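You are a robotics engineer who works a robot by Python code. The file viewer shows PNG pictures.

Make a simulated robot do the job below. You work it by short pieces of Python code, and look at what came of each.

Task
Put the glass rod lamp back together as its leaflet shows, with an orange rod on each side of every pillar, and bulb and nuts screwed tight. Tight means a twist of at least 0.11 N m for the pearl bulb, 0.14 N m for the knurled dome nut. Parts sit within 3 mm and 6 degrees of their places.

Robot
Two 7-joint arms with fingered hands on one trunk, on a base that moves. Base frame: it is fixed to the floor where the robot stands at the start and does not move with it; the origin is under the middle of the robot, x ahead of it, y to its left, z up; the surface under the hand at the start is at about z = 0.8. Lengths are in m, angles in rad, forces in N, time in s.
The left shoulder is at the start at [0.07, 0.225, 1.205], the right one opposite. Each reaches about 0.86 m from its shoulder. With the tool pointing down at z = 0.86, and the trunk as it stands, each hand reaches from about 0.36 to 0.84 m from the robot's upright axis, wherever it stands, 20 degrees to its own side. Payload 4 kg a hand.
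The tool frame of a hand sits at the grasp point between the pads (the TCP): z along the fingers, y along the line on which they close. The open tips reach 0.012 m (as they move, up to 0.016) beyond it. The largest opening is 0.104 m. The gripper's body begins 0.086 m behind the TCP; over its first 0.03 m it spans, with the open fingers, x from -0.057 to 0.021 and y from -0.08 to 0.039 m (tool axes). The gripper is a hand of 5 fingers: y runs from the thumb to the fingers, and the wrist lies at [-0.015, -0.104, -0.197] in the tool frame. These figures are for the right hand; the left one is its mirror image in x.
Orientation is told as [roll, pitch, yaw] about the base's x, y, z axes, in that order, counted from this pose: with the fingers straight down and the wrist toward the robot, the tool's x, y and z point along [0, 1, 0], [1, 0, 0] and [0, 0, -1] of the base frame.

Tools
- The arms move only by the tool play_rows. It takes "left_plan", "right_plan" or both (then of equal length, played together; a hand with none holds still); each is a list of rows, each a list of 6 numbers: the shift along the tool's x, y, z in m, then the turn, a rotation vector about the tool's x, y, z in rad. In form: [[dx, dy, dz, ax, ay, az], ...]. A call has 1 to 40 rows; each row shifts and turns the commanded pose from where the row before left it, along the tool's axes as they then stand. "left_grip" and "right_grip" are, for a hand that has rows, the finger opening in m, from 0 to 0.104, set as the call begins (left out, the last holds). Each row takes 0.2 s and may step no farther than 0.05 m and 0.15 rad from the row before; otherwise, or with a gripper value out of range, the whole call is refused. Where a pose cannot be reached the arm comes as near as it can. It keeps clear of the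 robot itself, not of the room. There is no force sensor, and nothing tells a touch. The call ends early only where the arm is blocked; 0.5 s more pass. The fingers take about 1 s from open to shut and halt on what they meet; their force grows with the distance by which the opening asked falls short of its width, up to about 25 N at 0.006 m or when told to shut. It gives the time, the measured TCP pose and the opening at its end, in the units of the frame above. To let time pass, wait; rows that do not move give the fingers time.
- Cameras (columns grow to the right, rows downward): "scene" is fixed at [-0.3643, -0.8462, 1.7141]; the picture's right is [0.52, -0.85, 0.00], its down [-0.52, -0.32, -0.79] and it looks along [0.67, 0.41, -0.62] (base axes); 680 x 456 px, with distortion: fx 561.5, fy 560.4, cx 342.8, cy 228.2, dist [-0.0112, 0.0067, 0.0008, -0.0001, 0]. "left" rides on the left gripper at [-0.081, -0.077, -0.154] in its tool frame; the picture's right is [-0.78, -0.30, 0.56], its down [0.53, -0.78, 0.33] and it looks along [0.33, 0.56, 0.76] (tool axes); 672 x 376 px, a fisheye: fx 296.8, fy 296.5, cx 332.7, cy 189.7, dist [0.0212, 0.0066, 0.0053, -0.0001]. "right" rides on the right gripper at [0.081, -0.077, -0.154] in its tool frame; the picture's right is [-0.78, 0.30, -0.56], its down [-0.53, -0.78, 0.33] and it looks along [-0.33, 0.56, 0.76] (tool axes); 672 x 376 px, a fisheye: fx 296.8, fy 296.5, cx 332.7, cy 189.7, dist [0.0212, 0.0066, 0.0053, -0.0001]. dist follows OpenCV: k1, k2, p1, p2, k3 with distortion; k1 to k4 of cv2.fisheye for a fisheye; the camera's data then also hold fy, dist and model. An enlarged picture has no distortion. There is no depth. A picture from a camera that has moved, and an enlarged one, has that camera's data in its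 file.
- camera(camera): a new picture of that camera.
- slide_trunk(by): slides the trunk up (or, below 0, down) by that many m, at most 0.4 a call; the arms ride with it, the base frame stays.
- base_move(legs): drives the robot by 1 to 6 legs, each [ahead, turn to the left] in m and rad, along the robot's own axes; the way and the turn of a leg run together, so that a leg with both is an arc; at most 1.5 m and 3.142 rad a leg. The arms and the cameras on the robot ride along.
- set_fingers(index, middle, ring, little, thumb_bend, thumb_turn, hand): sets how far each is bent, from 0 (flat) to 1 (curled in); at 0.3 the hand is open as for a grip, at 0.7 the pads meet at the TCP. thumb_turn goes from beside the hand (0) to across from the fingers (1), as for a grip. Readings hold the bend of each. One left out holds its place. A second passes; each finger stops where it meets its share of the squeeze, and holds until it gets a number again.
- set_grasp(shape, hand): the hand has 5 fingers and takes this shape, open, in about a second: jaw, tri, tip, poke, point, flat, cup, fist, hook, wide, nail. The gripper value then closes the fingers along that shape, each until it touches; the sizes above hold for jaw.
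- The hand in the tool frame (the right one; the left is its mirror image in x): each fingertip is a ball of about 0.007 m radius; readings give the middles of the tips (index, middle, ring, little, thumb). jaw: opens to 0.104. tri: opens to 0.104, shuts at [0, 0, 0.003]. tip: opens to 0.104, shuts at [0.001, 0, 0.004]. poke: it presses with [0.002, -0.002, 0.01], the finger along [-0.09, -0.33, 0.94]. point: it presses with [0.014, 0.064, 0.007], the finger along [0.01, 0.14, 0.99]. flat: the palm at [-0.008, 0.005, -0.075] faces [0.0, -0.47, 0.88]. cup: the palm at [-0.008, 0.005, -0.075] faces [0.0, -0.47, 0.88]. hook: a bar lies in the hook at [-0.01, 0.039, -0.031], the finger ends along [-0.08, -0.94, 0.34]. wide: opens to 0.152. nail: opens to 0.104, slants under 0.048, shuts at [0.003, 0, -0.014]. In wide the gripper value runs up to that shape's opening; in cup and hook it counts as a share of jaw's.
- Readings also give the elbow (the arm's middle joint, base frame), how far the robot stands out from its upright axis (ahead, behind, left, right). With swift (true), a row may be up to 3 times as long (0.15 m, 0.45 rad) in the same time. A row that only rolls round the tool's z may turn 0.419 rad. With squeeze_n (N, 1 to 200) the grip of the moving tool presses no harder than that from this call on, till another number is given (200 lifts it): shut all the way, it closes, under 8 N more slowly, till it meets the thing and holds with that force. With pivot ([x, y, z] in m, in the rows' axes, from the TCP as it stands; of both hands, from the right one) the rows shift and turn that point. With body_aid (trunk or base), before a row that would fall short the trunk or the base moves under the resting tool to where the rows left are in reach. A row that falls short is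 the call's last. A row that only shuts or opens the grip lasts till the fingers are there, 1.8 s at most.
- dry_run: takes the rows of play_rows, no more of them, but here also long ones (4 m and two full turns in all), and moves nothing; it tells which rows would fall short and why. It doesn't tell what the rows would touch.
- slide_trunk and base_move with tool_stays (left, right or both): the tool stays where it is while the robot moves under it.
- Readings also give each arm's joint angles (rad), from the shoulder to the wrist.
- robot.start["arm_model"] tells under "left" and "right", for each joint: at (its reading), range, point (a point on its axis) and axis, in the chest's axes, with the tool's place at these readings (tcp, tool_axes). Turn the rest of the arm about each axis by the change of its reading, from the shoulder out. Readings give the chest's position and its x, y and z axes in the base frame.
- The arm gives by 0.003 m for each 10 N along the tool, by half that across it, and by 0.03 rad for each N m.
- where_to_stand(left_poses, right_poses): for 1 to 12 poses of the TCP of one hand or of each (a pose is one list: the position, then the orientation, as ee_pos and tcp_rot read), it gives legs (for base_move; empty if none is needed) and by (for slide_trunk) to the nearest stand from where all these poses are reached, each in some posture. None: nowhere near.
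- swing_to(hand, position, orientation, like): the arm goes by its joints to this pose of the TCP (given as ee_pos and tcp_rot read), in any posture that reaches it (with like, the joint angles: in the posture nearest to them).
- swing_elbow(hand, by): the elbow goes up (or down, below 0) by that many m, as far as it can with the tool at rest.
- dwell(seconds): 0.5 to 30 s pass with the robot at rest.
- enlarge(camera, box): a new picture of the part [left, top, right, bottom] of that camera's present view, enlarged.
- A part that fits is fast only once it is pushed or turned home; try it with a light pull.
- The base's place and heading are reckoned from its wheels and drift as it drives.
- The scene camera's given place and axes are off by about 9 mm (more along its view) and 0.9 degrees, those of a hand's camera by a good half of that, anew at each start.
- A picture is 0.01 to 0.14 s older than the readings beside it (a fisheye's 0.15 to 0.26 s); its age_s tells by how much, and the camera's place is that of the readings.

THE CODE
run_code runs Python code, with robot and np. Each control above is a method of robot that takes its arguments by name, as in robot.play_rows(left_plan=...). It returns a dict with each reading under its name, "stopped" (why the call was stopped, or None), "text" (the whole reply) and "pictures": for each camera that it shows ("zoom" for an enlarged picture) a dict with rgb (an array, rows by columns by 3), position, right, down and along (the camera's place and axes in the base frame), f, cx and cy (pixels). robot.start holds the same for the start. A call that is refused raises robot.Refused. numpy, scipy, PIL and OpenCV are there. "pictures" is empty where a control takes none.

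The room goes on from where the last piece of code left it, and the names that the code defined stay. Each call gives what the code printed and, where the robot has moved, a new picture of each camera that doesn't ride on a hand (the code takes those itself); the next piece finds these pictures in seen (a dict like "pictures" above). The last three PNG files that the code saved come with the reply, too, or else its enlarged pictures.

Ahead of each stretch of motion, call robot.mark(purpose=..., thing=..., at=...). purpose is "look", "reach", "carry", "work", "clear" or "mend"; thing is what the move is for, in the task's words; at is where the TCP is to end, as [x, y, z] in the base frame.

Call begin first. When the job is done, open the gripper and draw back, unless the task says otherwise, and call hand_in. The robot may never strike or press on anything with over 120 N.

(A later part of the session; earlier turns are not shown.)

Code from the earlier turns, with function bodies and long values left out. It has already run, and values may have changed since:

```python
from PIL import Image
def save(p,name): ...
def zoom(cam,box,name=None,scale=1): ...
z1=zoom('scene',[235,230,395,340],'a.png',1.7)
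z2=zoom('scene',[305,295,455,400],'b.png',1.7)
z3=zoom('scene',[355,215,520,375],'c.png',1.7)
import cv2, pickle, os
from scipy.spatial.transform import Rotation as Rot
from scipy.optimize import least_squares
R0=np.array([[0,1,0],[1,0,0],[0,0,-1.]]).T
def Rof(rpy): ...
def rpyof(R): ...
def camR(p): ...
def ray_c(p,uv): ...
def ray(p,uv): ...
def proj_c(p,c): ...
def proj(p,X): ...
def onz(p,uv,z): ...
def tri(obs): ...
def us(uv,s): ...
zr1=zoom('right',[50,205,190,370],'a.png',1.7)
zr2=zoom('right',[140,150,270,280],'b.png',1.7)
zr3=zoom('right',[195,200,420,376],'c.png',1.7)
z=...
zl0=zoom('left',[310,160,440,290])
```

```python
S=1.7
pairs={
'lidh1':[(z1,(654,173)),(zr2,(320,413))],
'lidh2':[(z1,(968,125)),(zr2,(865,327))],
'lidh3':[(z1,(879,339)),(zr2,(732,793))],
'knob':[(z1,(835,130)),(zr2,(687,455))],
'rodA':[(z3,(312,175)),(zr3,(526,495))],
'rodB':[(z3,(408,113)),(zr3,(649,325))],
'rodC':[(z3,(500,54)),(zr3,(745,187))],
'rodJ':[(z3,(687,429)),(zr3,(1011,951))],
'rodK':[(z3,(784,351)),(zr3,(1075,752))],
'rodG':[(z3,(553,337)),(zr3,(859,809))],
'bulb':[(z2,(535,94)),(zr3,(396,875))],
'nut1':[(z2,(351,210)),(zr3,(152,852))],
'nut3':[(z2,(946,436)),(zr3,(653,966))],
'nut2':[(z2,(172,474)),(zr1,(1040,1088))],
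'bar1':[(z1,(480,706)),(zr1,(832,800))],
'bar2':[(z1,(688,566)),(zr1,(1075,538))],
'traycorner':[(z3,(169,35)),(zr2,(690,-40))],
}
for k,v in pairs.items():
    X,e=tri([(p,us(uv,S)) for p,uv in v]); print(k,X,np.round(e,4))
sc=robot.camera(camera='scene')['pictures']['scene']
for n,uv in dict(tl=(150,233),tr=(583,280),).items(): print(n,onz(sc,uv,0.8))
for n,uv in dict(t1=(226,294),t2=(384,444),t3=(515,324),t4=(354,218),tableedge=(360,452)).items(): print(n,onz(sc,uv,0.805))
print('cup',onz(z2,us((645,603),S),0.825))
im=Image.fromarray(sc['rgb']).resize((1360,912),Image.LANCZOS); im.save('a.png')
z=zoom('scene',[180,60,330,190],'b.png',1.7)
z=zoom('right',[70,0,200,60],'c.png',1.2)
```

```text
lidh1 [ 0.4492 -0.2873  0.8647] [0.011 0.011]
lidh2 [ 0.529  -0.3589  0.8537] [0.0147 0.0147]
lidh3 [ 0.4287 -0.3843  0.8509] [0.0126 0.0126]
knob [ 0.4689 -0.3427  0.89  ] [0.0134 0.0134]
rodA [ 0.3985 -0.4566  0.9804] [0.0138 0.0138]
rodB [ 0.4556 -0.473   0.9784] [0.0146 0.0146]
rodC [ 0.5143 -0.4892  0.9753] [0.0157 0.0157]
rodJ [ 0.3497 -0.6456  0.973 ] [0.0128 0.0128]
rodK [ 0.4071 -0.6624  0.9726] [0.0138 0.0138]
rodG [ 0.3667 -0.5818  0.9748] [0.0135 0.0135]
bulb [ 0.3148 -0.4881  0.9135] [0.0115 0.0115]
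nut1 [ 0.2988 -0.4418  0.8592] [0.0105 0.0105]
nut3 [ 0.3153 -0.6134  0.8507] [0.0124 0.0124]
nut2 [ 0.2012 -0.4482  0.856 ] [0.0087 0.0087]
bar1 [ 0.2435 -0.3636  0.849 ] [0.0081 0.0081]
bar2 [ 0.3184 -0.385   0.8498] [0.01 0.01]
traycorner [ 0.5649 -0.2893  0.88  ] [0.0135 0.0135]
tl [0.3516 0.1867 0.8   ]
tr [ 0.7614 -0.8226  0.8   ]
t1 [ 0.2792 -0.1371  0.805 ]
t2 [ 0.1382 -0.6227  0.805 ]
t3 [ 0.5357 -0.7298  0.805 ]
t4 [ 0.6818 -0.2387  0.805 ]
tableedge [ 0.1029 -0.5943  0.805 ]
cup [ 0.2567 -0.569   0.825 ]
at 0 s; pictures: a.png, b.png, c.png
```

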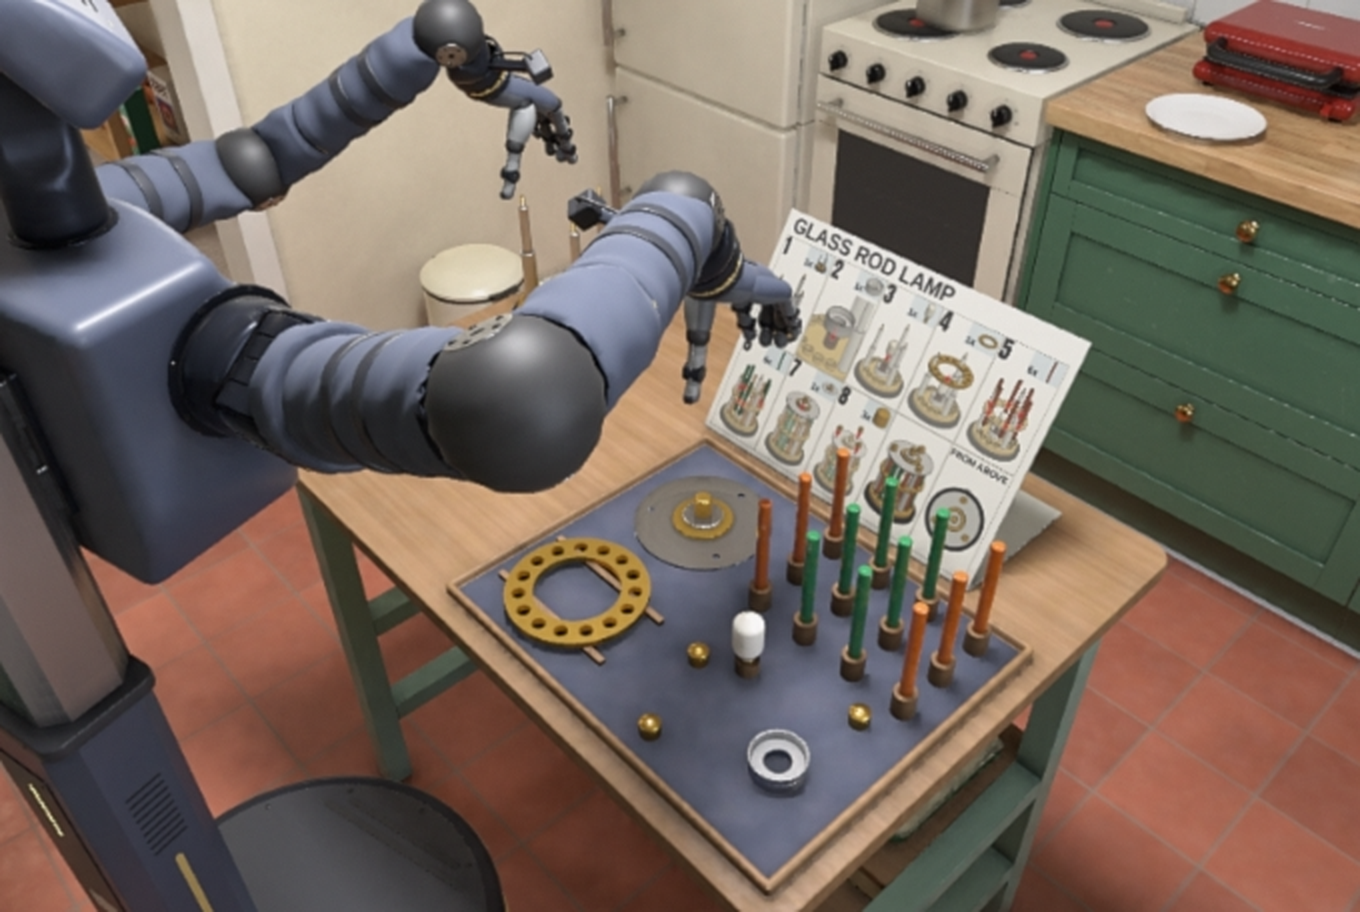

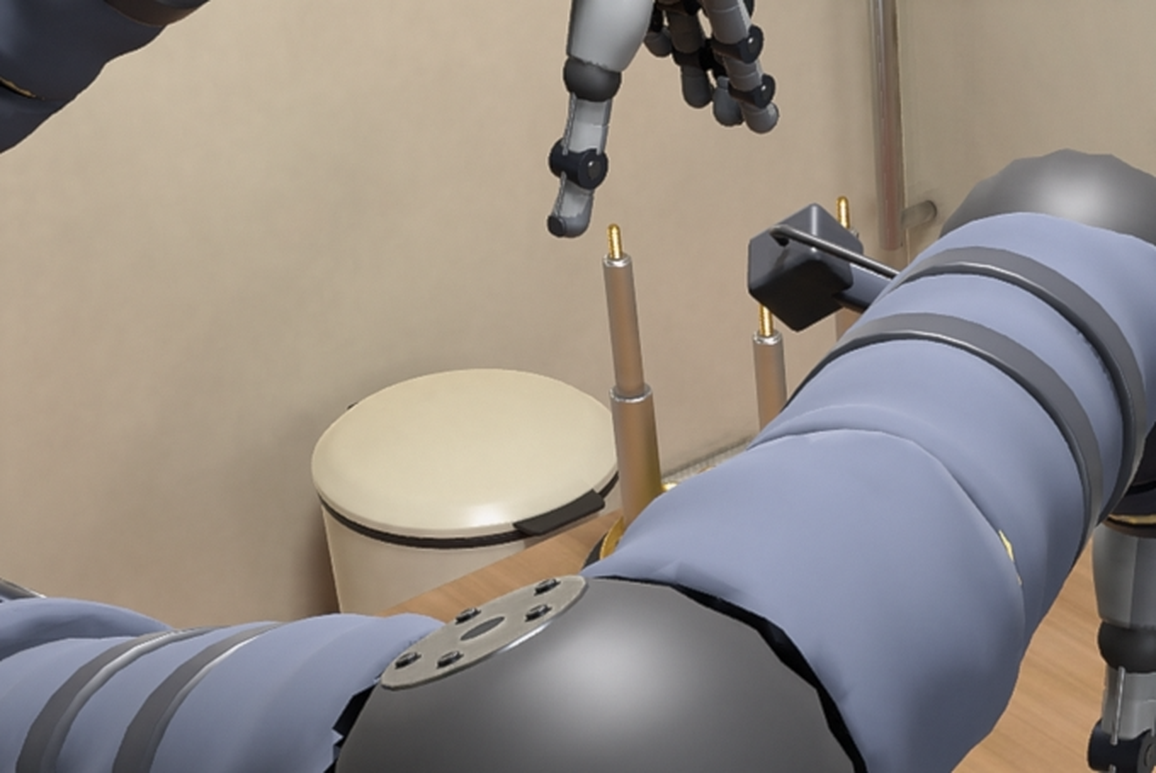

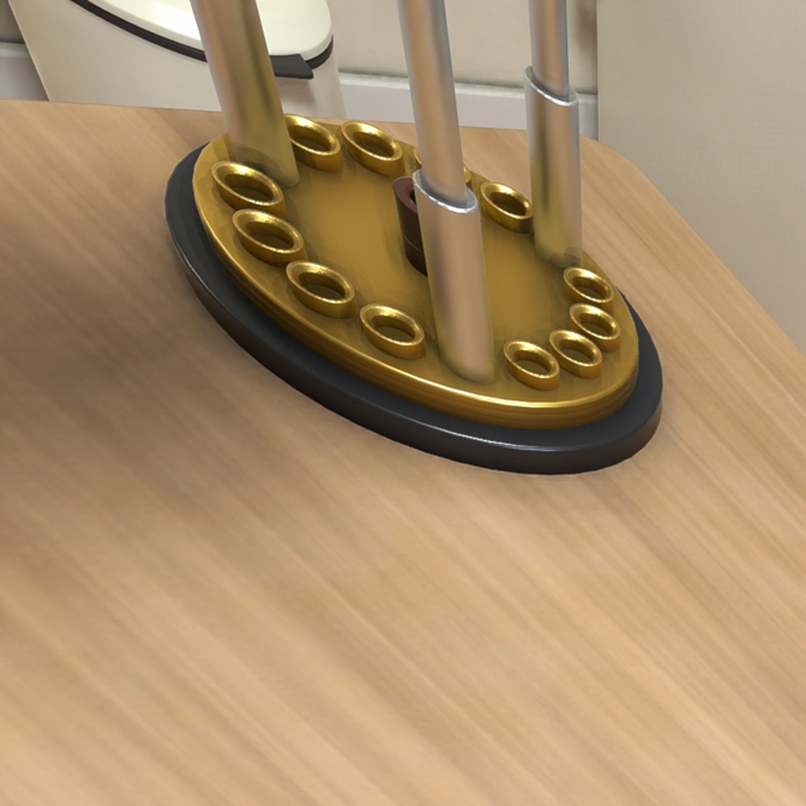

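```python
zl1=zoom('left',[500,0,672,200],'a.png',1.7)
zr4=zoom('right',[85,0,185,45],'b.png',1.7)
zl2=zoom('left',[570,170,672,300],'c.png',1.7)
zb=zoom('right',[210,50,360,200])
zs4=zoom('scene',[180,60,330,190])
zs5=zoom('scene',[345,95,555,305])
for z in (zl1,zr4,zl2): print({k:v for k,v in z.items() if k in('f','cx','cy')}, z['rgb'].shape)
```

```text
{'f': 305.0, 'cx': 17.8, 'cy': 653.9} (672, 672, 3)
{'f': 968.5, 'cx': 1240.9, 'cy': 1090.7} (672, 672, 3)
{'f': 297.6, 'cx': 33.5, 'cy': 33.5} (672, 672, 3)
at 0 s; pictures: a.png, b.png, c.png
```

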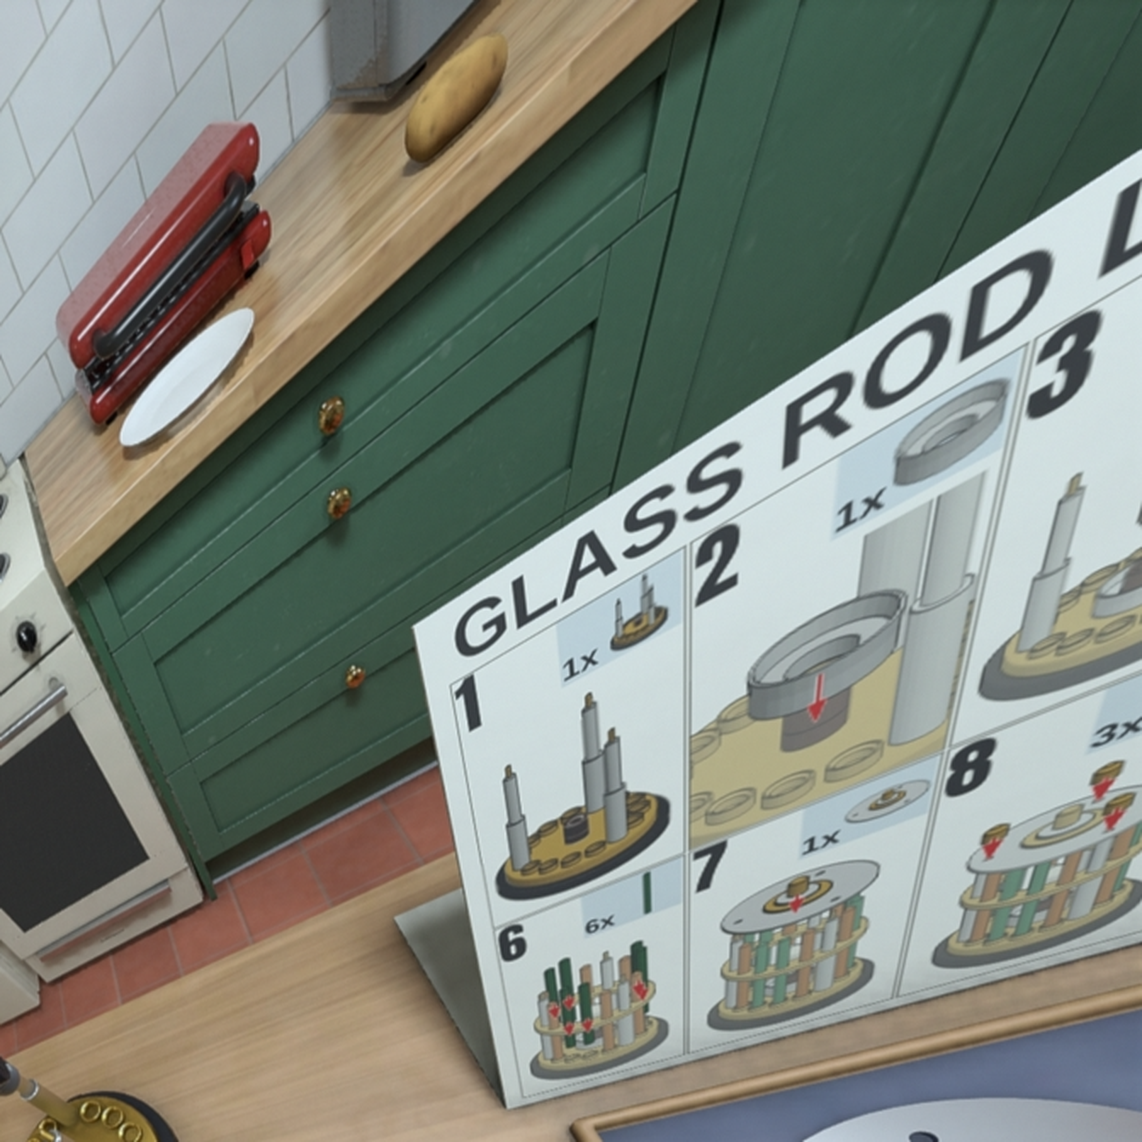

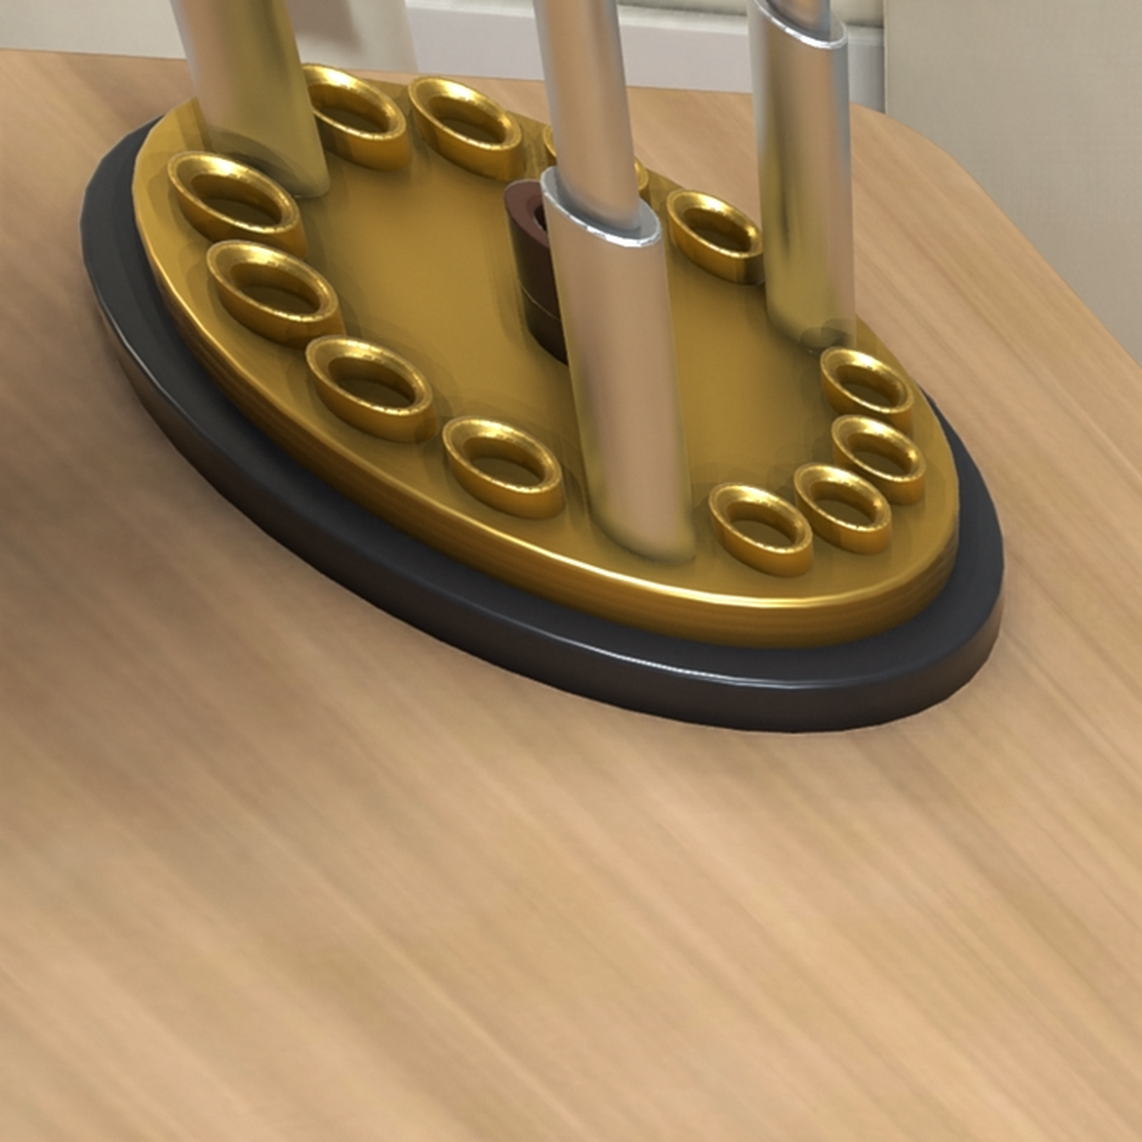

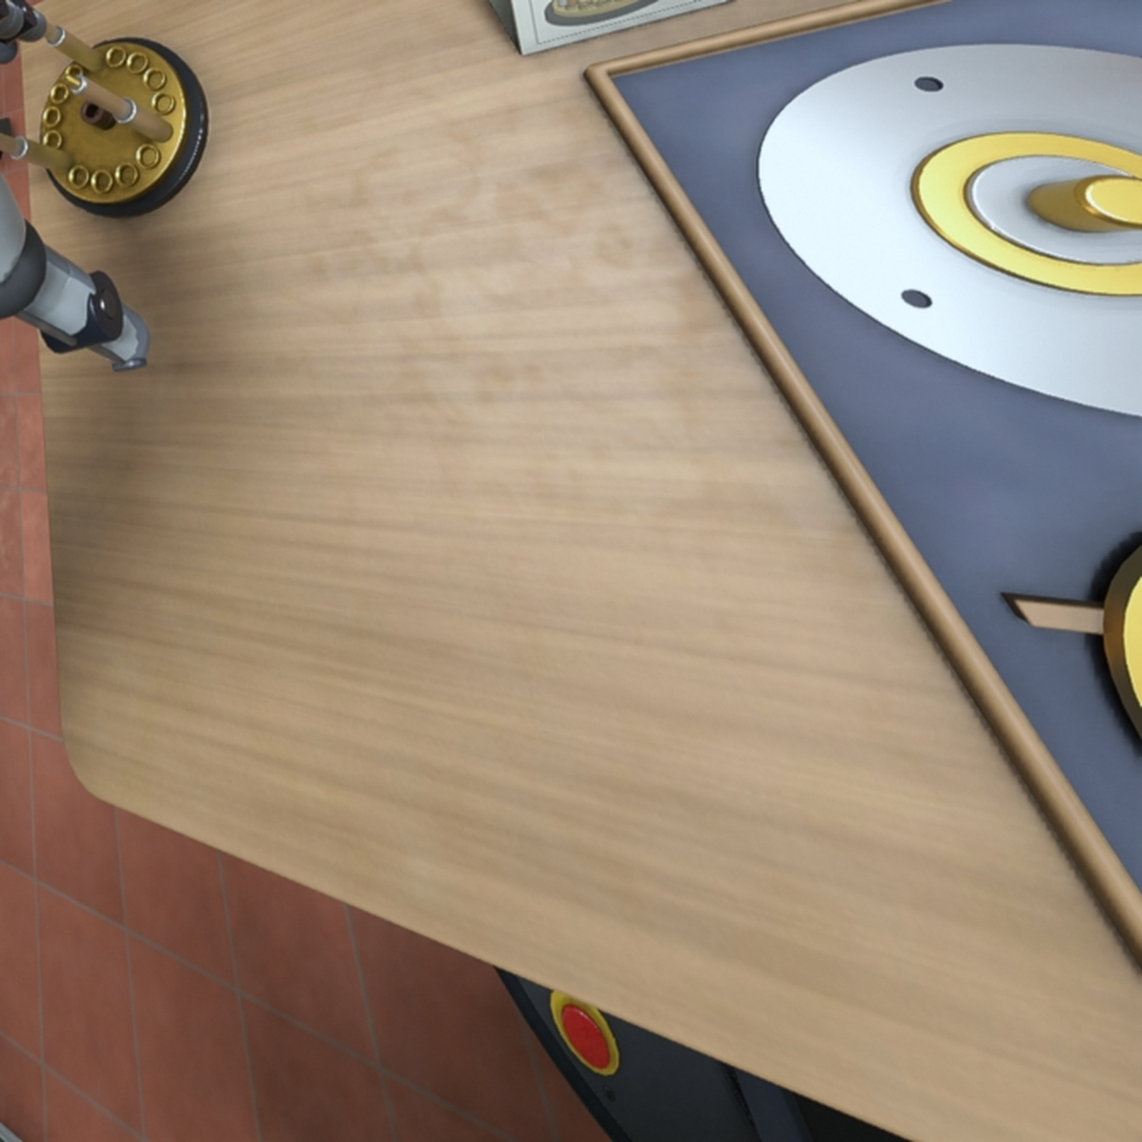

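```python
st0=robot.start
OBS=[] # (cam, view id, pic, uv, name, sigma px)
def add(cam,vid,p,name,uv,s=S,sig=1.0): OBS.append((cam,vid,{k:v for k,v in p.items() if k!='rgb'},us(uv,s),name,sig))
for k,v in pairs.items():
    if k in('traycorner','bar1','bar2'): continue
    add('scene',0,v[0][0],k,v[0][1]); add('right',0,v[1][0],k,v[1][1])
a=[(404,305),(483,316),(549,350),(589,400),(596,460),(567,521),(506,570),(423,598),(334,599),(256,573),(203,525),(185,466),(203,405),(252,353),(323,319)]
b=[(736,248),(841,257),(922,298),(969,364),(977,447),(943,539),(868,627),(757,695),(626,730),(499,717),(409,653),(378,553),(414,440),(501,343),(616,277)]
for i in range(15): add('scene',0,z1,f'ring{i}',a[i]); add('right',0,zr1,f'ring{i}',b[i])
for i,uv in {1:(697,473),2:(656,358),3:(577,282),4:(474,254),7:(205,428),8:(169,540),11:(299,826),12:(408,850),13:(526,816),14:(626,729)}.items(): add('left',0,zl0,f's{i}',uv,sig=1.5)
for i,uv in {1:(759,519),2:(843,498),3:(878,450),4:(864,382),8:(465,116),11:(233,194),12:(272,283),13:(369,377),14:(501,456)}.items(): add('right',0,zr4,f's{i}',uv,sig=1.5)
add('left',0,zl0,'P0sh',(515,507),sig=2);add('right',0,zr4,'P0sh',(600,206),sig=2)
add('left',0,zl0,'P0top',(293,383),sig=2);add('scene',0,zs4,'P0top',(767,337),sig=1.5)
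add('left',0,zl0,'P2sh',(3,687),sig=4);add('scene',0,zs4,'P2sh',(631,394),sig=1.5)
add('left',0,zl1,'Lbl',(507,1107));add('right',0,zb,'Lbl',(33,483));add('scene',0,zs5,'Lbl',(130,255),1)
add('left',0,zl1,'Ltl',(413,625));add('scene',0,zs5,'Ltl',(223,21),1)
add('left',0,zl1,'Lc1',(688,853));add('right',0,zb,'Lc1',(647,360))
add('left',0,zl1,'Lc2',(947,748));add('right',0,zb,'Lc2',(879,611))
for n,u1,u2 in (('k1',(331,415),(1247,231)),('k2',(339,503),(1229,284)),('k3',(354,677),(1185,412))):
    add('left',0,zl1,n,u1); add('scene',0,sc,n,u2,2,0.7)
add('left',0,zl2,'lidh2',(929,84));add('left',0,zl2,'lidh1',(916,298))
OBS=[o for o in OBS if o[4]!='s7']
def tipw(st,h,i): return np.array(st[h+'_ee_pos'])+Rof(st[h+'_tcp_rot'])@np.array(st[h+'_fingertips'][i])
FIX=[(zs4,us((568,218),S),tipw(st0,'left',4),4),(zs4,us((762,117),S),tipw(st0,'left',0),4),(zs5,(115,222),tipw(st0,'right',4),3)]
names=sorted({o[4] for o in OBS})
X0={n:tri([(o[2],o[3]) for o in OBS if o[4]==n])[0] for n in names}
cams=['scene','left','right']
def corr(p,c):
    R=camR(p); q=dict(p); q['position']=np.array(p['position'])+R@c[:3]; R2=R@Rot.from_rotvec(c[3:]).as_matrix()
    q['right'],q['down'],q['along']=R2.T; return q
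groups=[[n for n in names if n.startswith(g) and n[len(g):][:1].isalnum()] for g in('ring','lidh','rod','nut')]+[[n for n in names if n[0]=='s']]
def res(x):
    C={c:x[6*i:6*i+6] for i,c in enumerate(cams)}; X={n:x[18+3*i:21+3*i] for i,n in enumerate(names)}
    r=[]
    for cam,vid,p,uv,n,sig in OBS: r+=list((proj(corr(p,C[cam]),X[n])[0]-uv)/sig)
    for p,uv,P,sig in FIX: r+=list((proj(corr(p,C['scene']),P)[0]-uv)/sig)
    for c in cams:
        s=1 if c=='scene' else .55
        r+=list(C[c][:3]/(0.006*s))+list(C[c][3:]/(0.009*s))
    for g in groups:
        zz=np.array([X[n][2] for n in g]); r+=list((zz-zz.mean())/0.0003)
    r+=list((X['P0sh'][:2]-X['P0top'][:2])/0.0003)+[(X['P0sh'][2]-X['P2sh'][2])/0.0003]
    return np.array(r)
sol=least_squares(res,np.r_[np.zeros(18),np.concatenate([X0[n] for n in names])],x_scale=0.001)
x=sol.x; CAL={c:x[6*i:6*i+6] for i,c in enumerate(cams)}; MAP={n:x[18+3*i:21+3*i] for i,n in enumerate(names)}
print(sol.cost,len(sol.fun)-len(x)); print(CAL)
cov=np.linalg.inv(sol.jac.T@sol.jac); print(np.sqrt(np.diag(cov))[:18].reshape(3,6))
for n in names: print(n,MAP[n])
rr=sol.fun[:2*len(OBS)].reshape(-1,2)
print([(o[0],o[4],np.round(e,1)) for o,e in zip(OBS,rr) if np.abs(e).max()>1.5]); print(sol.fun[2*len(OBS):2*len(OBS)+6])
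```

```text
13.948426900956486 99
{'scene': array([-0.0006,  0.0046,  0.0015, -0.0194, -0.0133, -0.0021]), 'left': array([ 0.0012,  0.0018,  0.0032,  0.0106, -0.0012,  0.0043]), 'right': array([ 0.0021,  0.0018, -0.0005,  0.0031, -0.0048, -0.0005])}
[[0.0034 0.0029 0.0052 0.0022 0.0026 0.0026]
 [0.0022 0.0016 0.0024 0.0027 0.0035 0.0028]
 [0.0018 0.0019 0.0018 0.0026 0.0026 0.0024]]
Lbl [ 0.6398 -0.2359  0.807 ]
Lc1 [ 0.6828 -0.3388  0.928 ]
Lc2 [ 0.6622 -0.415   0.9301]
Ltl [ 0.7845 -0.273   1.0682]
P0sh [0.7152 0.0211 0.9129]
P0top [0.7152 0.0211 0.9845]
P2sh [0.74   0.129  0.9129]
bulb [ 0.3059 -0.4895  0.8908]
k1 [ 1.6017 -0.73    0.7987]
k2 [ 1.6014 -0.73    0.695 ]
k3 [ 1.6022 -0.7291  0.4108]
knob [ 0.4732 -0.3342  0.8499]
lidh1 [ 0.4567 -0.2727  0.8146]
lidh2 [ 0.5346 -0.3511  0.8146]
lidh3 [ 0.4278 -0.3794  0.8146]
nut1 [ 0.2897 -0.4415  0.8311]
nut2 [ 0.1878 -0.4493  0.831 ]
nut3 [ 0.3063 -0.6159  0.831 ]
ring0 [ 0.3491 -0.2476  0.8272]
ring1 [ 0.3584 -0.2722  0.8271]
ring10 [ 0.2387 -0.2532  0.8272]
ring11 [ 0.2553 -0.2327  0.8271]
ring12 [ 0.2792 -0.2207  0.8271]
ring13 [ 0.3056 -0.2195  0.8272]
ring14 [ 0.3301 -0.2291  0.8271]
ring2 [ 0.3569 -0.2989  0.8271]
ring3 [ 0.3449 -0.3225  0.8271]
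ring4 [ 0.3244 -0.3391  0.8272]
ring5 [ 0.2986 -0.346   0.8271]
ring6 [ 0.2724 -0.3418  0.8272]
ring7 [ 0.2503 -0.3272  0.8271]
ring8 [ 0.2359 -0.305   0.8271]
ring9 [ 0.2317 -0.2788  0.8272]
rodA [ 0.3925 -0.4562  0.959 ]
rodB [ 0.4501 -0.472   0.959 ]
rodC [ 0.5074 -0.4872  0.9589]
rodG [ 0.3584 -0.5831  0.959 ]
rodJ [ 0.3413 -0.6469  0.959 ]
rodK [ 0.399  -0.6624  0.959 ]
s1 [0.7375 0.0075 0.8412]
s11 [0.7162 0.1153 0.8412]
s12 [0.7002 0.0942 0.8412]
s13 [0.6943 0.0684 0.8413]
s14 [0.6994 0.0425 0.8412]
s2 [0.7639 0.0042 0.8412]
s3 [0.7888 0.0118 0.8412]
s4 [0.8085 0.0294 0.8412]
s8 [0.7904 0.1216 0.8412]
[]
[ 0.6493  0.3379 -0.2526  0.1093 -0.2934  0.6359]
at 0 s; pictures: none, as the robot has not moved
```

```python
from PIL import ImageDraw
def base_pic(cam): return robot.camera(camera=cam)['pictures'][cam]
def snap(cam,X,rad,bp=None):
    """enlarged picture round the 3D point X (raw camera data; use cc() to correct)"""
    bp=bp or base_pic(cam); q=corr(bp,CAL[cam]); X=np.array(X,float)
    d=X-q['position']; d/=np.linalg.norm(d); e1=np.cross(d,camR(q)[:,1]); e1/=np.linalg.norm(e1); e2=np.cross(d,e1)
    uv=proj(q,[X+rad*(np.cos(t)*e1+np.sin(t)*e2) for t in np.linspace(0,2*np.pi,16)])
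    H,W=bp['rgb'].shape[:2]
    box=[max(0,uv[:,0].min()),max(0,uv[:,1].min()),min(W,uv[:,0].max()),min(H,uv[:,1].max())]
    p=dict(robot.enlarge(camera=cam,box=[int(round(b)) for b in box])['pictures']['zoom']); p['cam']=cam
    return p
def cc(p,cam=None): return corr(p,CAL[cam or p['cam']])
def warp(q,O,ex,ey,w,h,res):
    """picture of the plane through O; ex right, ey up; w,h=(min,max)"""
    xs=np.arange(w[0],w[1],res); ys=np.arange(h[1],h[0],-res); A,B=np.meshgrid(xs,ys)
    P=np.array(O)+A.reshape(-1,1)*ex+B.reshape(-1,1)*ey
    uv=proj(q,P).astype('float32')
    return cv2.remap(np.ascontiguousarray(q['rgb']),uv[:,0].reshape(A.shape),uv[:,1].reshape(A.shape),cv2.INTER_CUBIC)
def grid(img,w,h,res,step=0.005,oy=0,ox=0,lab=2):
    im=Image.fromarray(img).convert('RGBA'); ov=Image.new('RGBA',im.size,(0,0,0,0)); d=ImageDraw.Draw(ov)
    for k in range(int(np.ceil((w[0]+ox)/step)),int(np.floor((w[1]+ox)/step))+1):
        u=(k*step-ox-w[0])/res; d.line([(u,0),(u,im.height)],fill=(255,0,0,130) if k%lab==0 else (0,255,255,70))
        if k%lab==0: d.text((u+2,0),f'{k*step*1000:.0f}',fill=(255,255,0,255))
    for k in range(int(np.ceil((h[0]+oy)/step)),int(np.floor((h[1]+oy)/step))+1):
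        v=(h[1]-(k*step-oy))/res; d.line([(0,v),(im.width,v)],fill=(255,0,0,130) if k%lab==0 else (0,255,255,70))
        if k%lab==0: d.text((0,v-11),f'{k*step*1000:.0f}',fill=(255,255,0,255))
    return np.array(Image.alpha_composite(im,ov).convert('RGB'))
def side(q,xy,w,zr,res=0.00012,step=0.005):
    d=np.r_[np.array(xy[:2])-q['position'][:2],0]; d/=np.linalg.norm(d); ex=np.cross(d,[0,0,1.])
    return grid(warp(q,[xy[0],xy[1],0],ex,np.array([0,0,1.]),(-w,w),zr,res),(-w,w),zr,res,step)
def top(q,X,w,res=0.0002,step=0.01,g=True):
    im=warp(q,X,np.array([1.,0,0]),np.array([0,1.,0]),(-w,w),(-w,w),res)
    return grid(im,(-w,w),(-w,w),res,step,X[1],X[0]) if g else im
def hcat(ims,name):
    H=max(i.shape[0] for i in ims); o=np.concatenate([np.pad(i,((0,H-i.shape[0]),(0,4),(0,0))) for i in ims],1); Image.fromarray(o).save(name)
cupxy=onz(corr(z2,CAL['scene']),us((645,604),S),0.833); print(cupxy)
pc=snap('scene',cupxy,0.07); pb=snap('scene',[.3059,-.4895,.85],0.07); pn=snap('scene',MAP['nut1'],0.05)
hcat([side(cc(pc),cupxy,0.035,(0.77,0.89)),side(cc(pb),MAP['bulb'],0.022,(0.785,0.905)),side(cc(pn),MAP['nut1'],0.017,(0.785,0.905))],'a.png')
pp=snap('scene',[.74,.129,.92],0.11); pr=snap('scene',[.3413,-.6469,.89],0.09); pk=snap('scene',[.4732,-.3342,.83],0.06)
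hcat([side(cc(pp),MAP['P2sh'],0.02,(0.82,1.02),0.0002),side(cc(pr),MAP['rodJ'],0.02,(0.78,0.98),0.0002),side(cc(pk),MAP['knob'],0.04,(0.76,0.88),0.00012)],'b.png')
LC=np.array([0.7575,0.0678,0])
hcat([side(corr(zl0,CAL['left']),LC,0.03,(0.80,0.92)),side(corr(zl0,CAL['left']),MAP['P0sh'],0.02,(0.80,1.02),0.0002)],'c.png')
```

```text
[ 0.2162 -0.5746  0.833 ]
at 0 s; pictures: a.png, b.png, c.png
```

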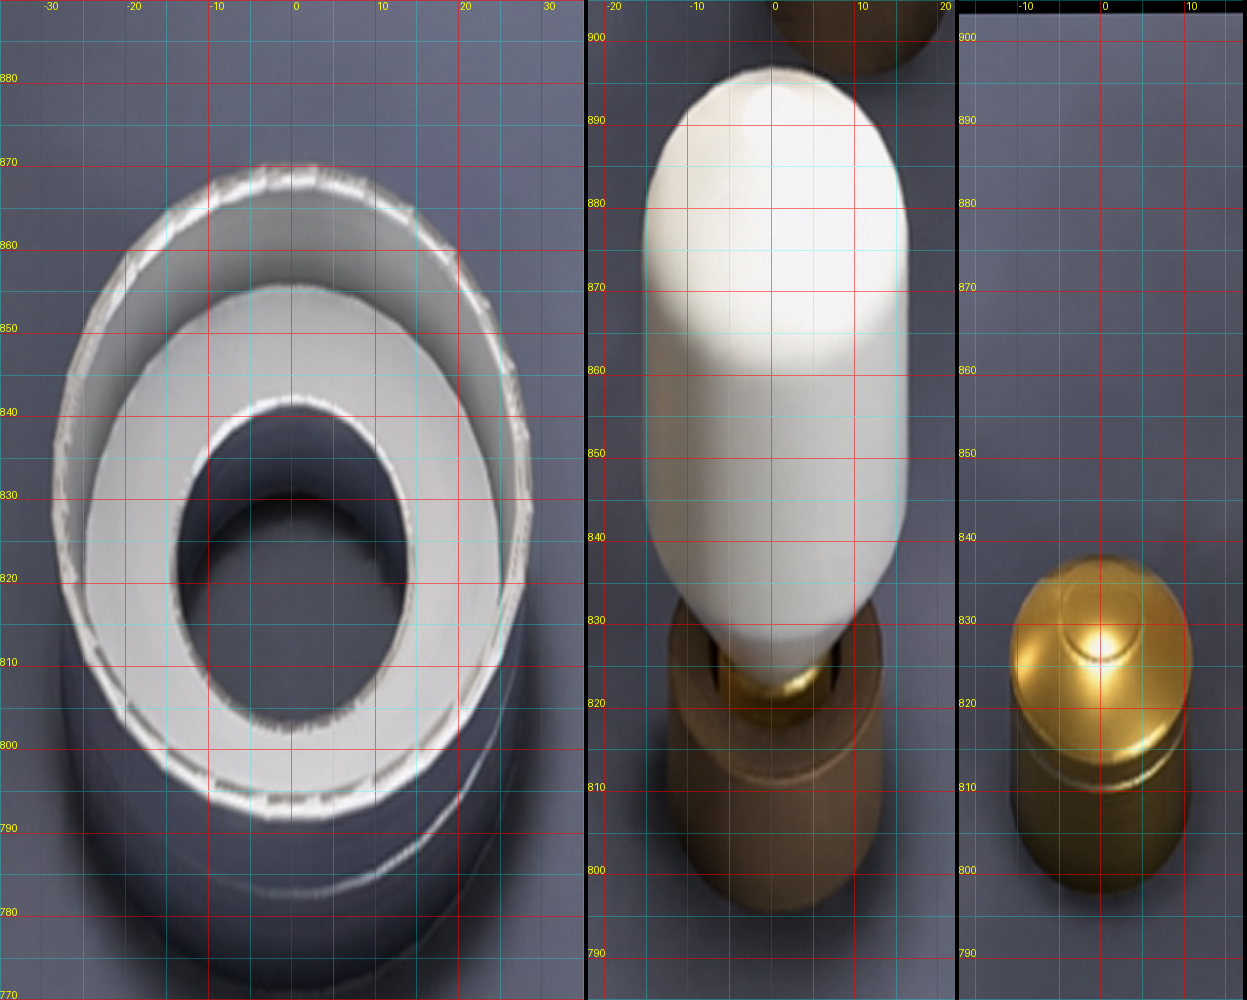

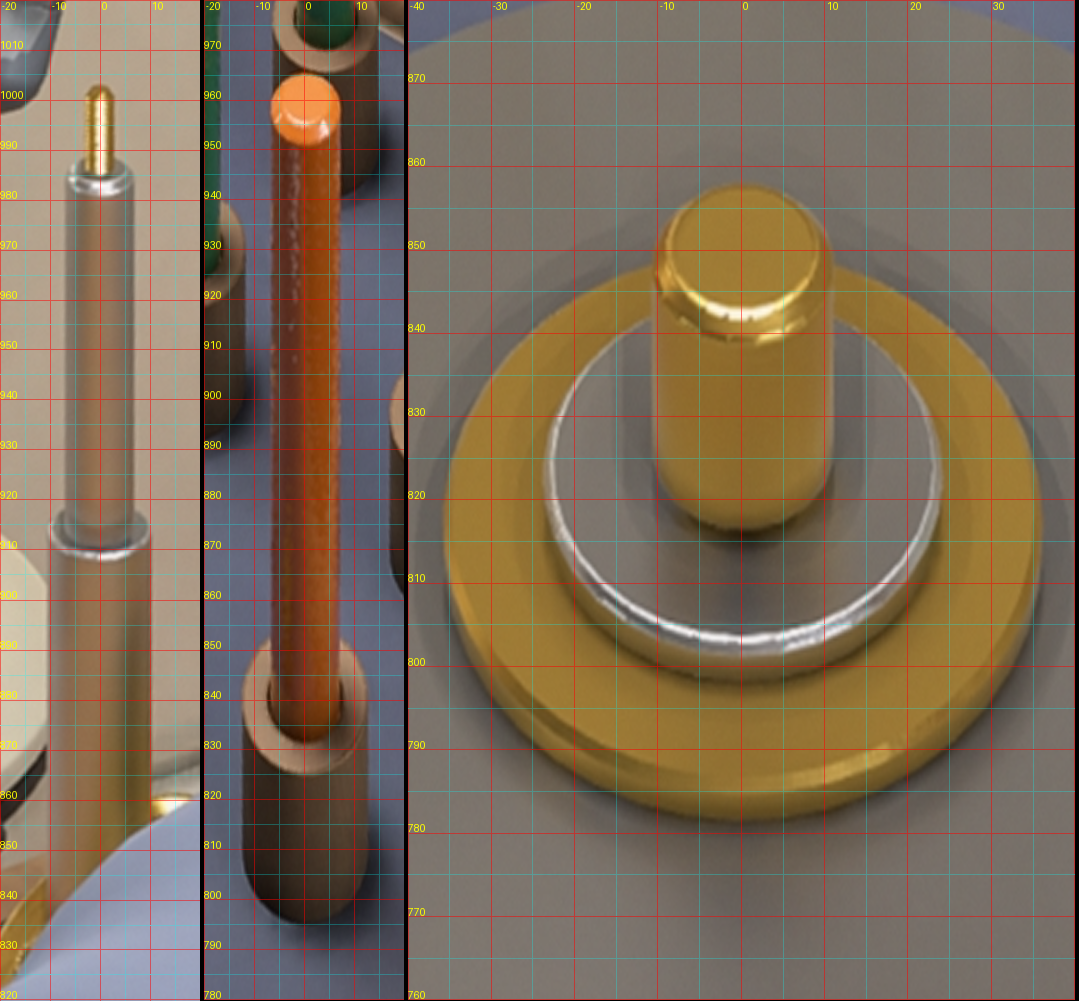

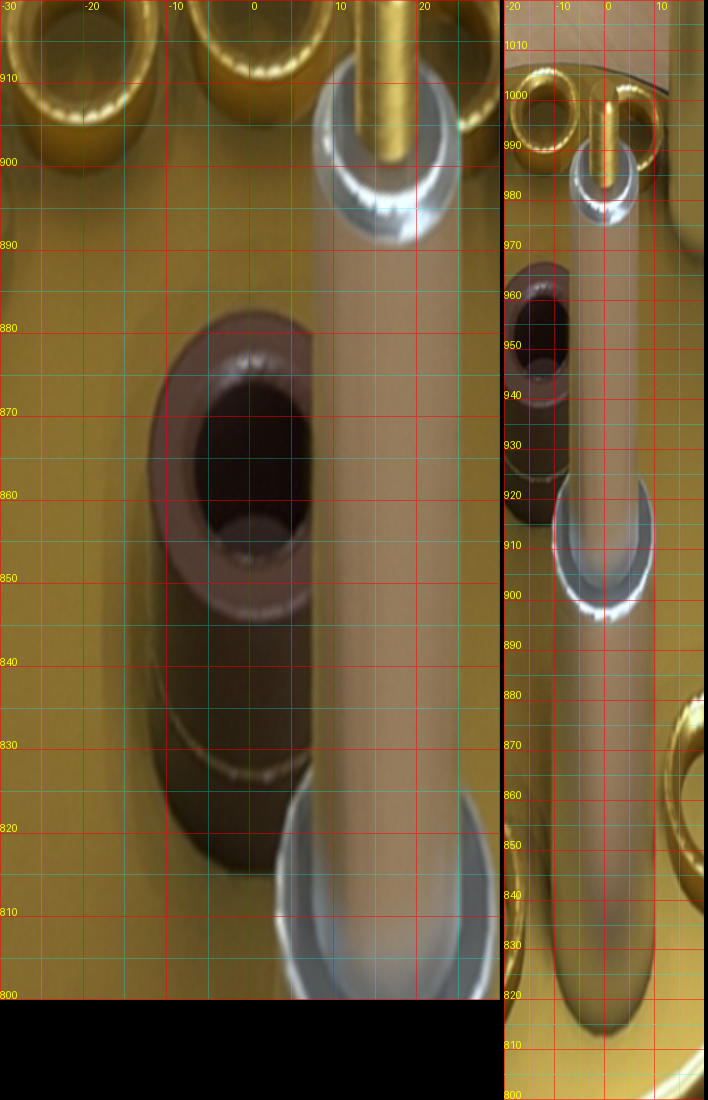

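```python
import time
hl=snap('scene',np.array(st0['left_ee_pos'])+[-0.02,0,0.08],0.125)
hr=snap('scene',np.array(st0['right_ee_pos'])+[-0.01,0,0.07],0.11)
for p,n in((hl,'a.png'),(hr,'b.png')):
    Image.fromarray(p['rgb']).resize((1360,910),Image.LANCZOS).save(n)
z=zoom('right',[270,120,672,376],'c.png',1.7)
print([m for m in dir(robot) if not m.startswith('_')])
```

```text
['Refused', 'start']
at 0 s; pictures: a.png, b.png, c.png
```

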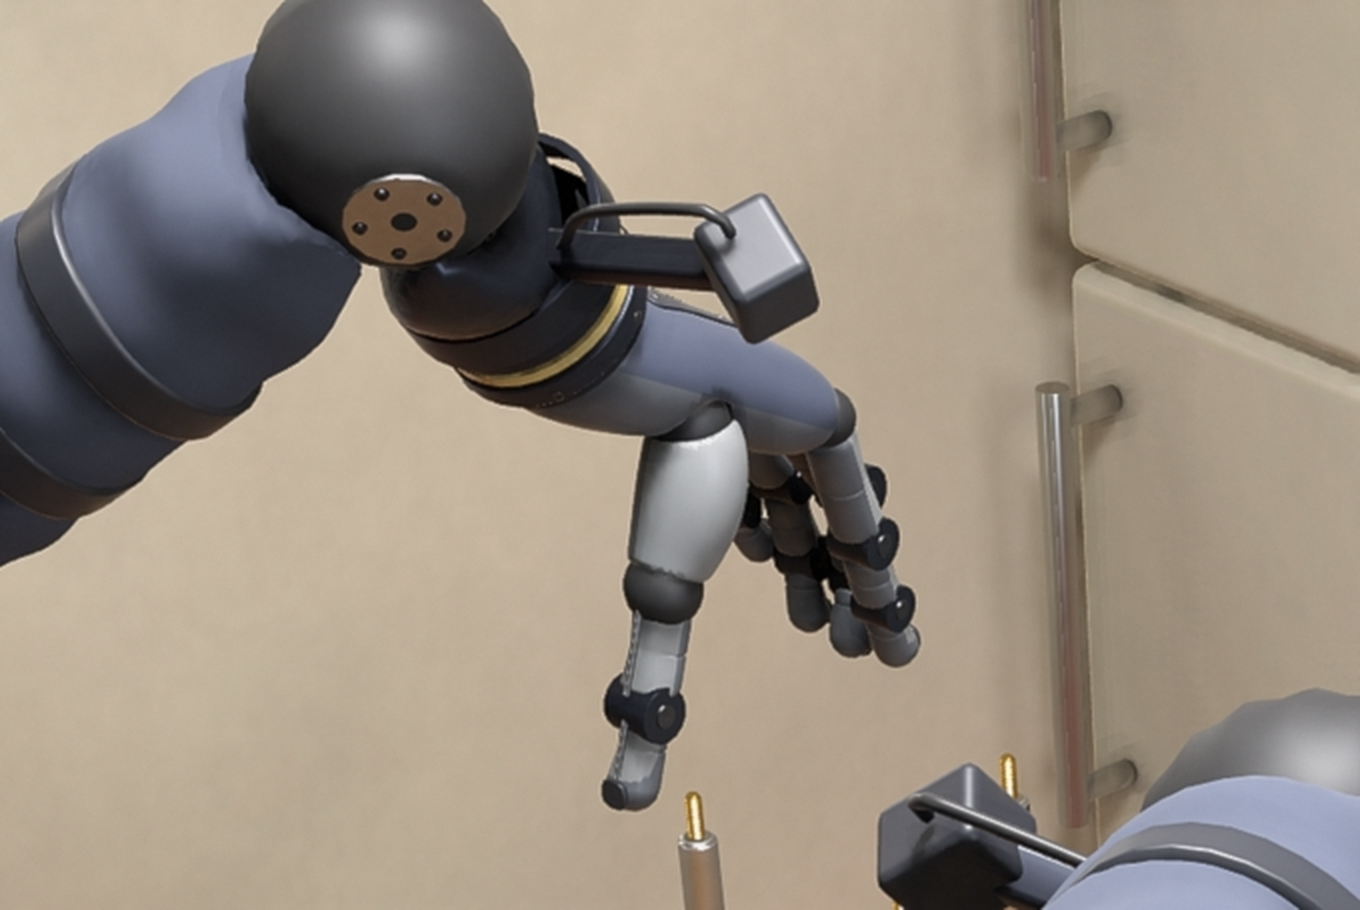

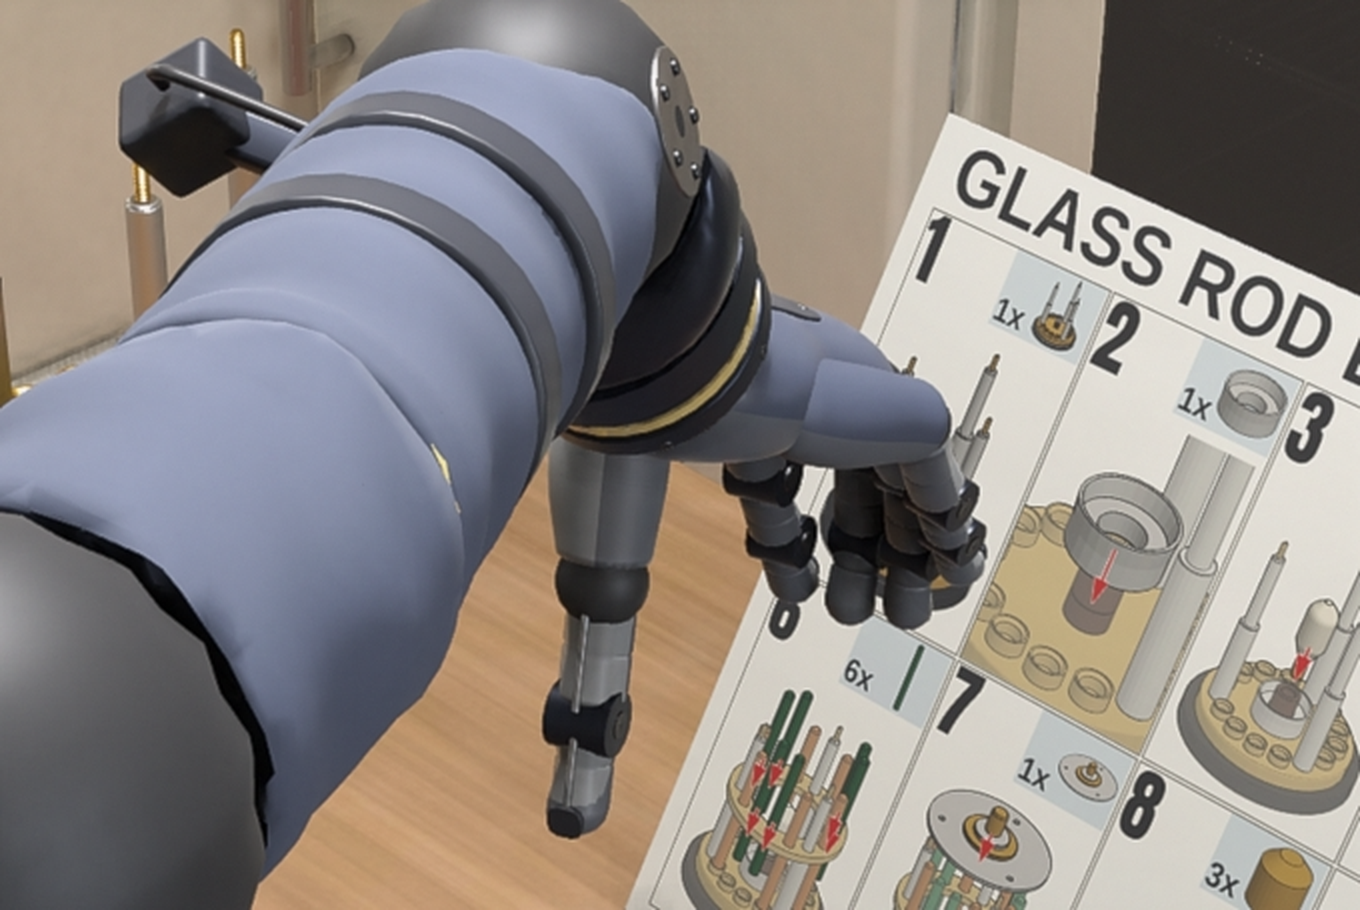

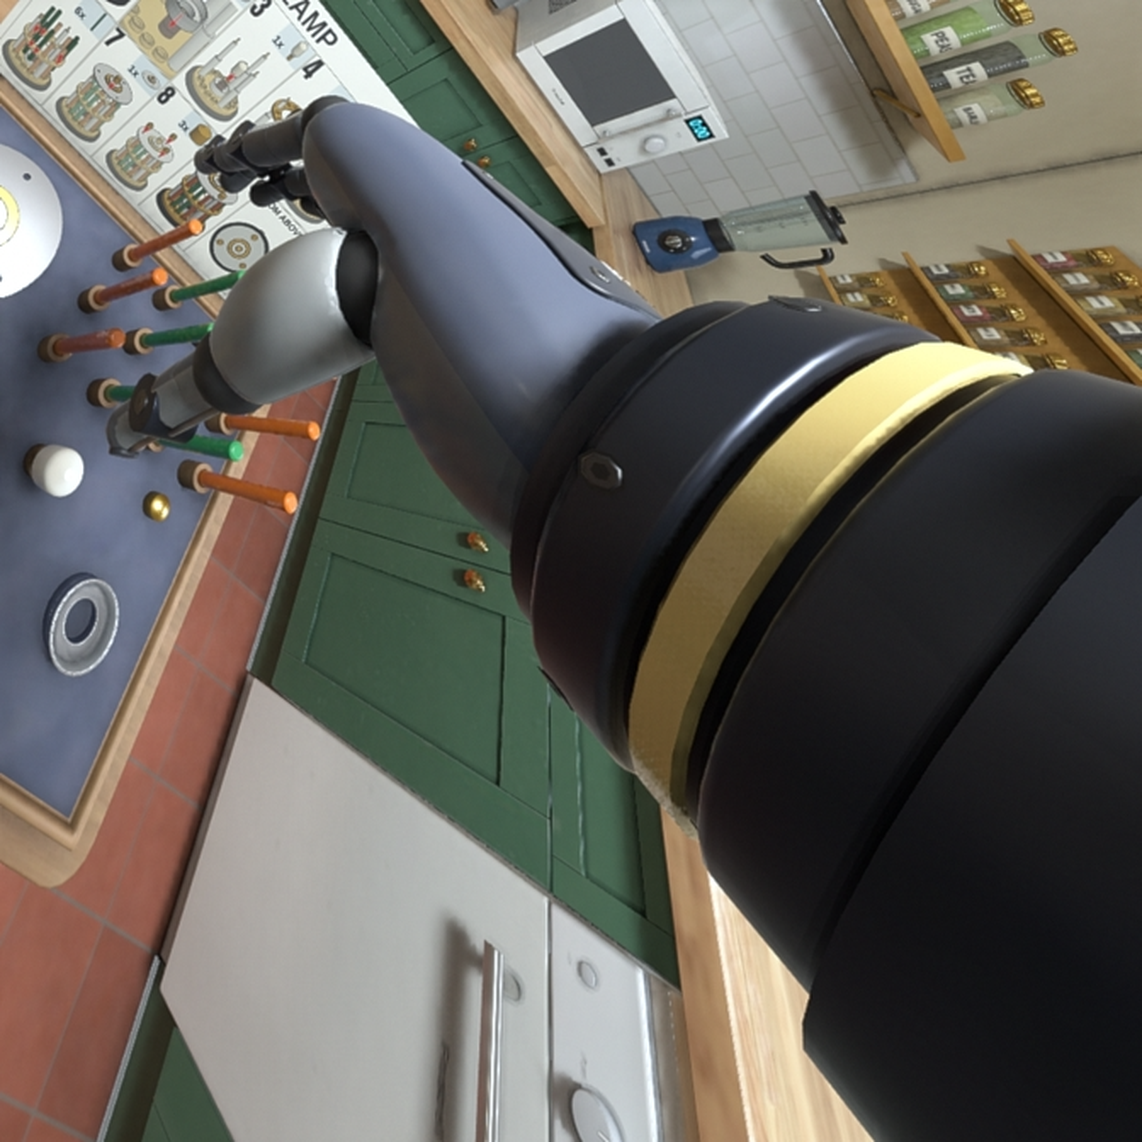

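```python
def toolray(p,uv,st,h,s=2):
    o,d=ray(p,us(uv,s)); R=Rof(st[h+'_tcp_rot']); o=R.T@(o-st[h+'_ee_pos']); d=R.T@d
    if h=='left': o=o*[-1,1,1]; d=d*[-1,1,1]
    return o,d
def tri_r(rays):
    A=np.zeros((3,3));b=np.zeros(3)
    for o,d in rays: M=np.eye(3)-np.outer(d,d); A+=M;b+=M@o
    X=np.linalg.solve(A,b); return X,[round(float(np.linalg.norm(np.cross(X-o,d))),4) for o,d in rays]
own=corr(z,CAL['right'])
HL=cc(hl);HR=cc(hr)
F={'tCMC':[(HL,(703,425),'left',2),(own,(345,285),'right',1.7)],
'tMCP':[(HL,(663,592),'left',2),(HR,(601,585),'right',2),(own,(228,368),'right',1.7)],
'tIP':[(HL,(645,708),'left',2),(HR,(587,719),'right',2),(own,(163,410),'right',1.7)],
'tTip':[(HL,(637,782),'left',2),(HR,(582,808),'right',2),(own,(127,428),'right',1.7)],
'iMCP':[(HL,(828,418),'left',2),(own,(326,122),'right',1.7)],
'iPIP':[(HL,(862,545),'left',2),(HR,(762,483),'right',2),(own,(253,146),'right',1.7)],
'iDIP':[(HL,(884,607),'left',2),(HR,(783,547),'right',2),(own,(222,155),'right',1.7)],
'iTip':[(HL,(897,645),'left',2),(HR,(795,580),'right',2)],
'mTip':[(HL,(850,636),'left',2),(HR,(850,600),'right',2)],
'rTip':[(HL,(808,610),'left',2),(HR,(908,604),'right',2)],
'lTip':[(HL,(755,542),'left',2),(HR,(960,565),'right',2)],
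}
for k,v in F.items(): print(k,*tri_r([toolray(p,uv,st0,h,s) for p,uv,h,s in v]))
print(hl['f'],hr['f'],np.linalg.norm(np.array(st0['left_ee_pos'])-hl['position']),np.linalg.norm(np.array(st0['right_ee_pos'])-hl['position']))
```

```text
tCMC [ 0.0204 -0.0381 -0.103 ] [0.0006, 0.0006]
tMCP [ 0.0035 -0.0439 -0.0527] [0.0013, 0.0009, 0.0014]
tIP [ 0.0008 -0.0548 -0.0213] [0.0018, 0.0009, 0.0018]
tTip [-0.0009 -0.0606  0.0004] [0.0024, 0.0013, 0.0022]
iMCP [ 0.0068  0.0322 -0.0774] [0.0009, 0.0009]
iPIP [ 0.0067  0.0433 -0.036 ] [0.0011, 0.0012, 0.0019]
iDIP [ 0.0054  0.0527 -0.0118] [0.0011, 0.0009, 0.0012]
iTip [0.0056 0.0592 0.0027] [0.0001, 0.0001]
mTip [-0.0115  0.0582  0.003 ] [0.0002, 0.0002]
rTip [-0.0281  0.0592 -0.001 ] [0.0001, 0.0001]
lTip [-0.044   0.0559 -0.0204] [0.0001, 0.0001]
2287.0 2071.5 1.4111298522814972 1.0607626925943425
at 0 s; pictures: none, as the robot has not moved
```

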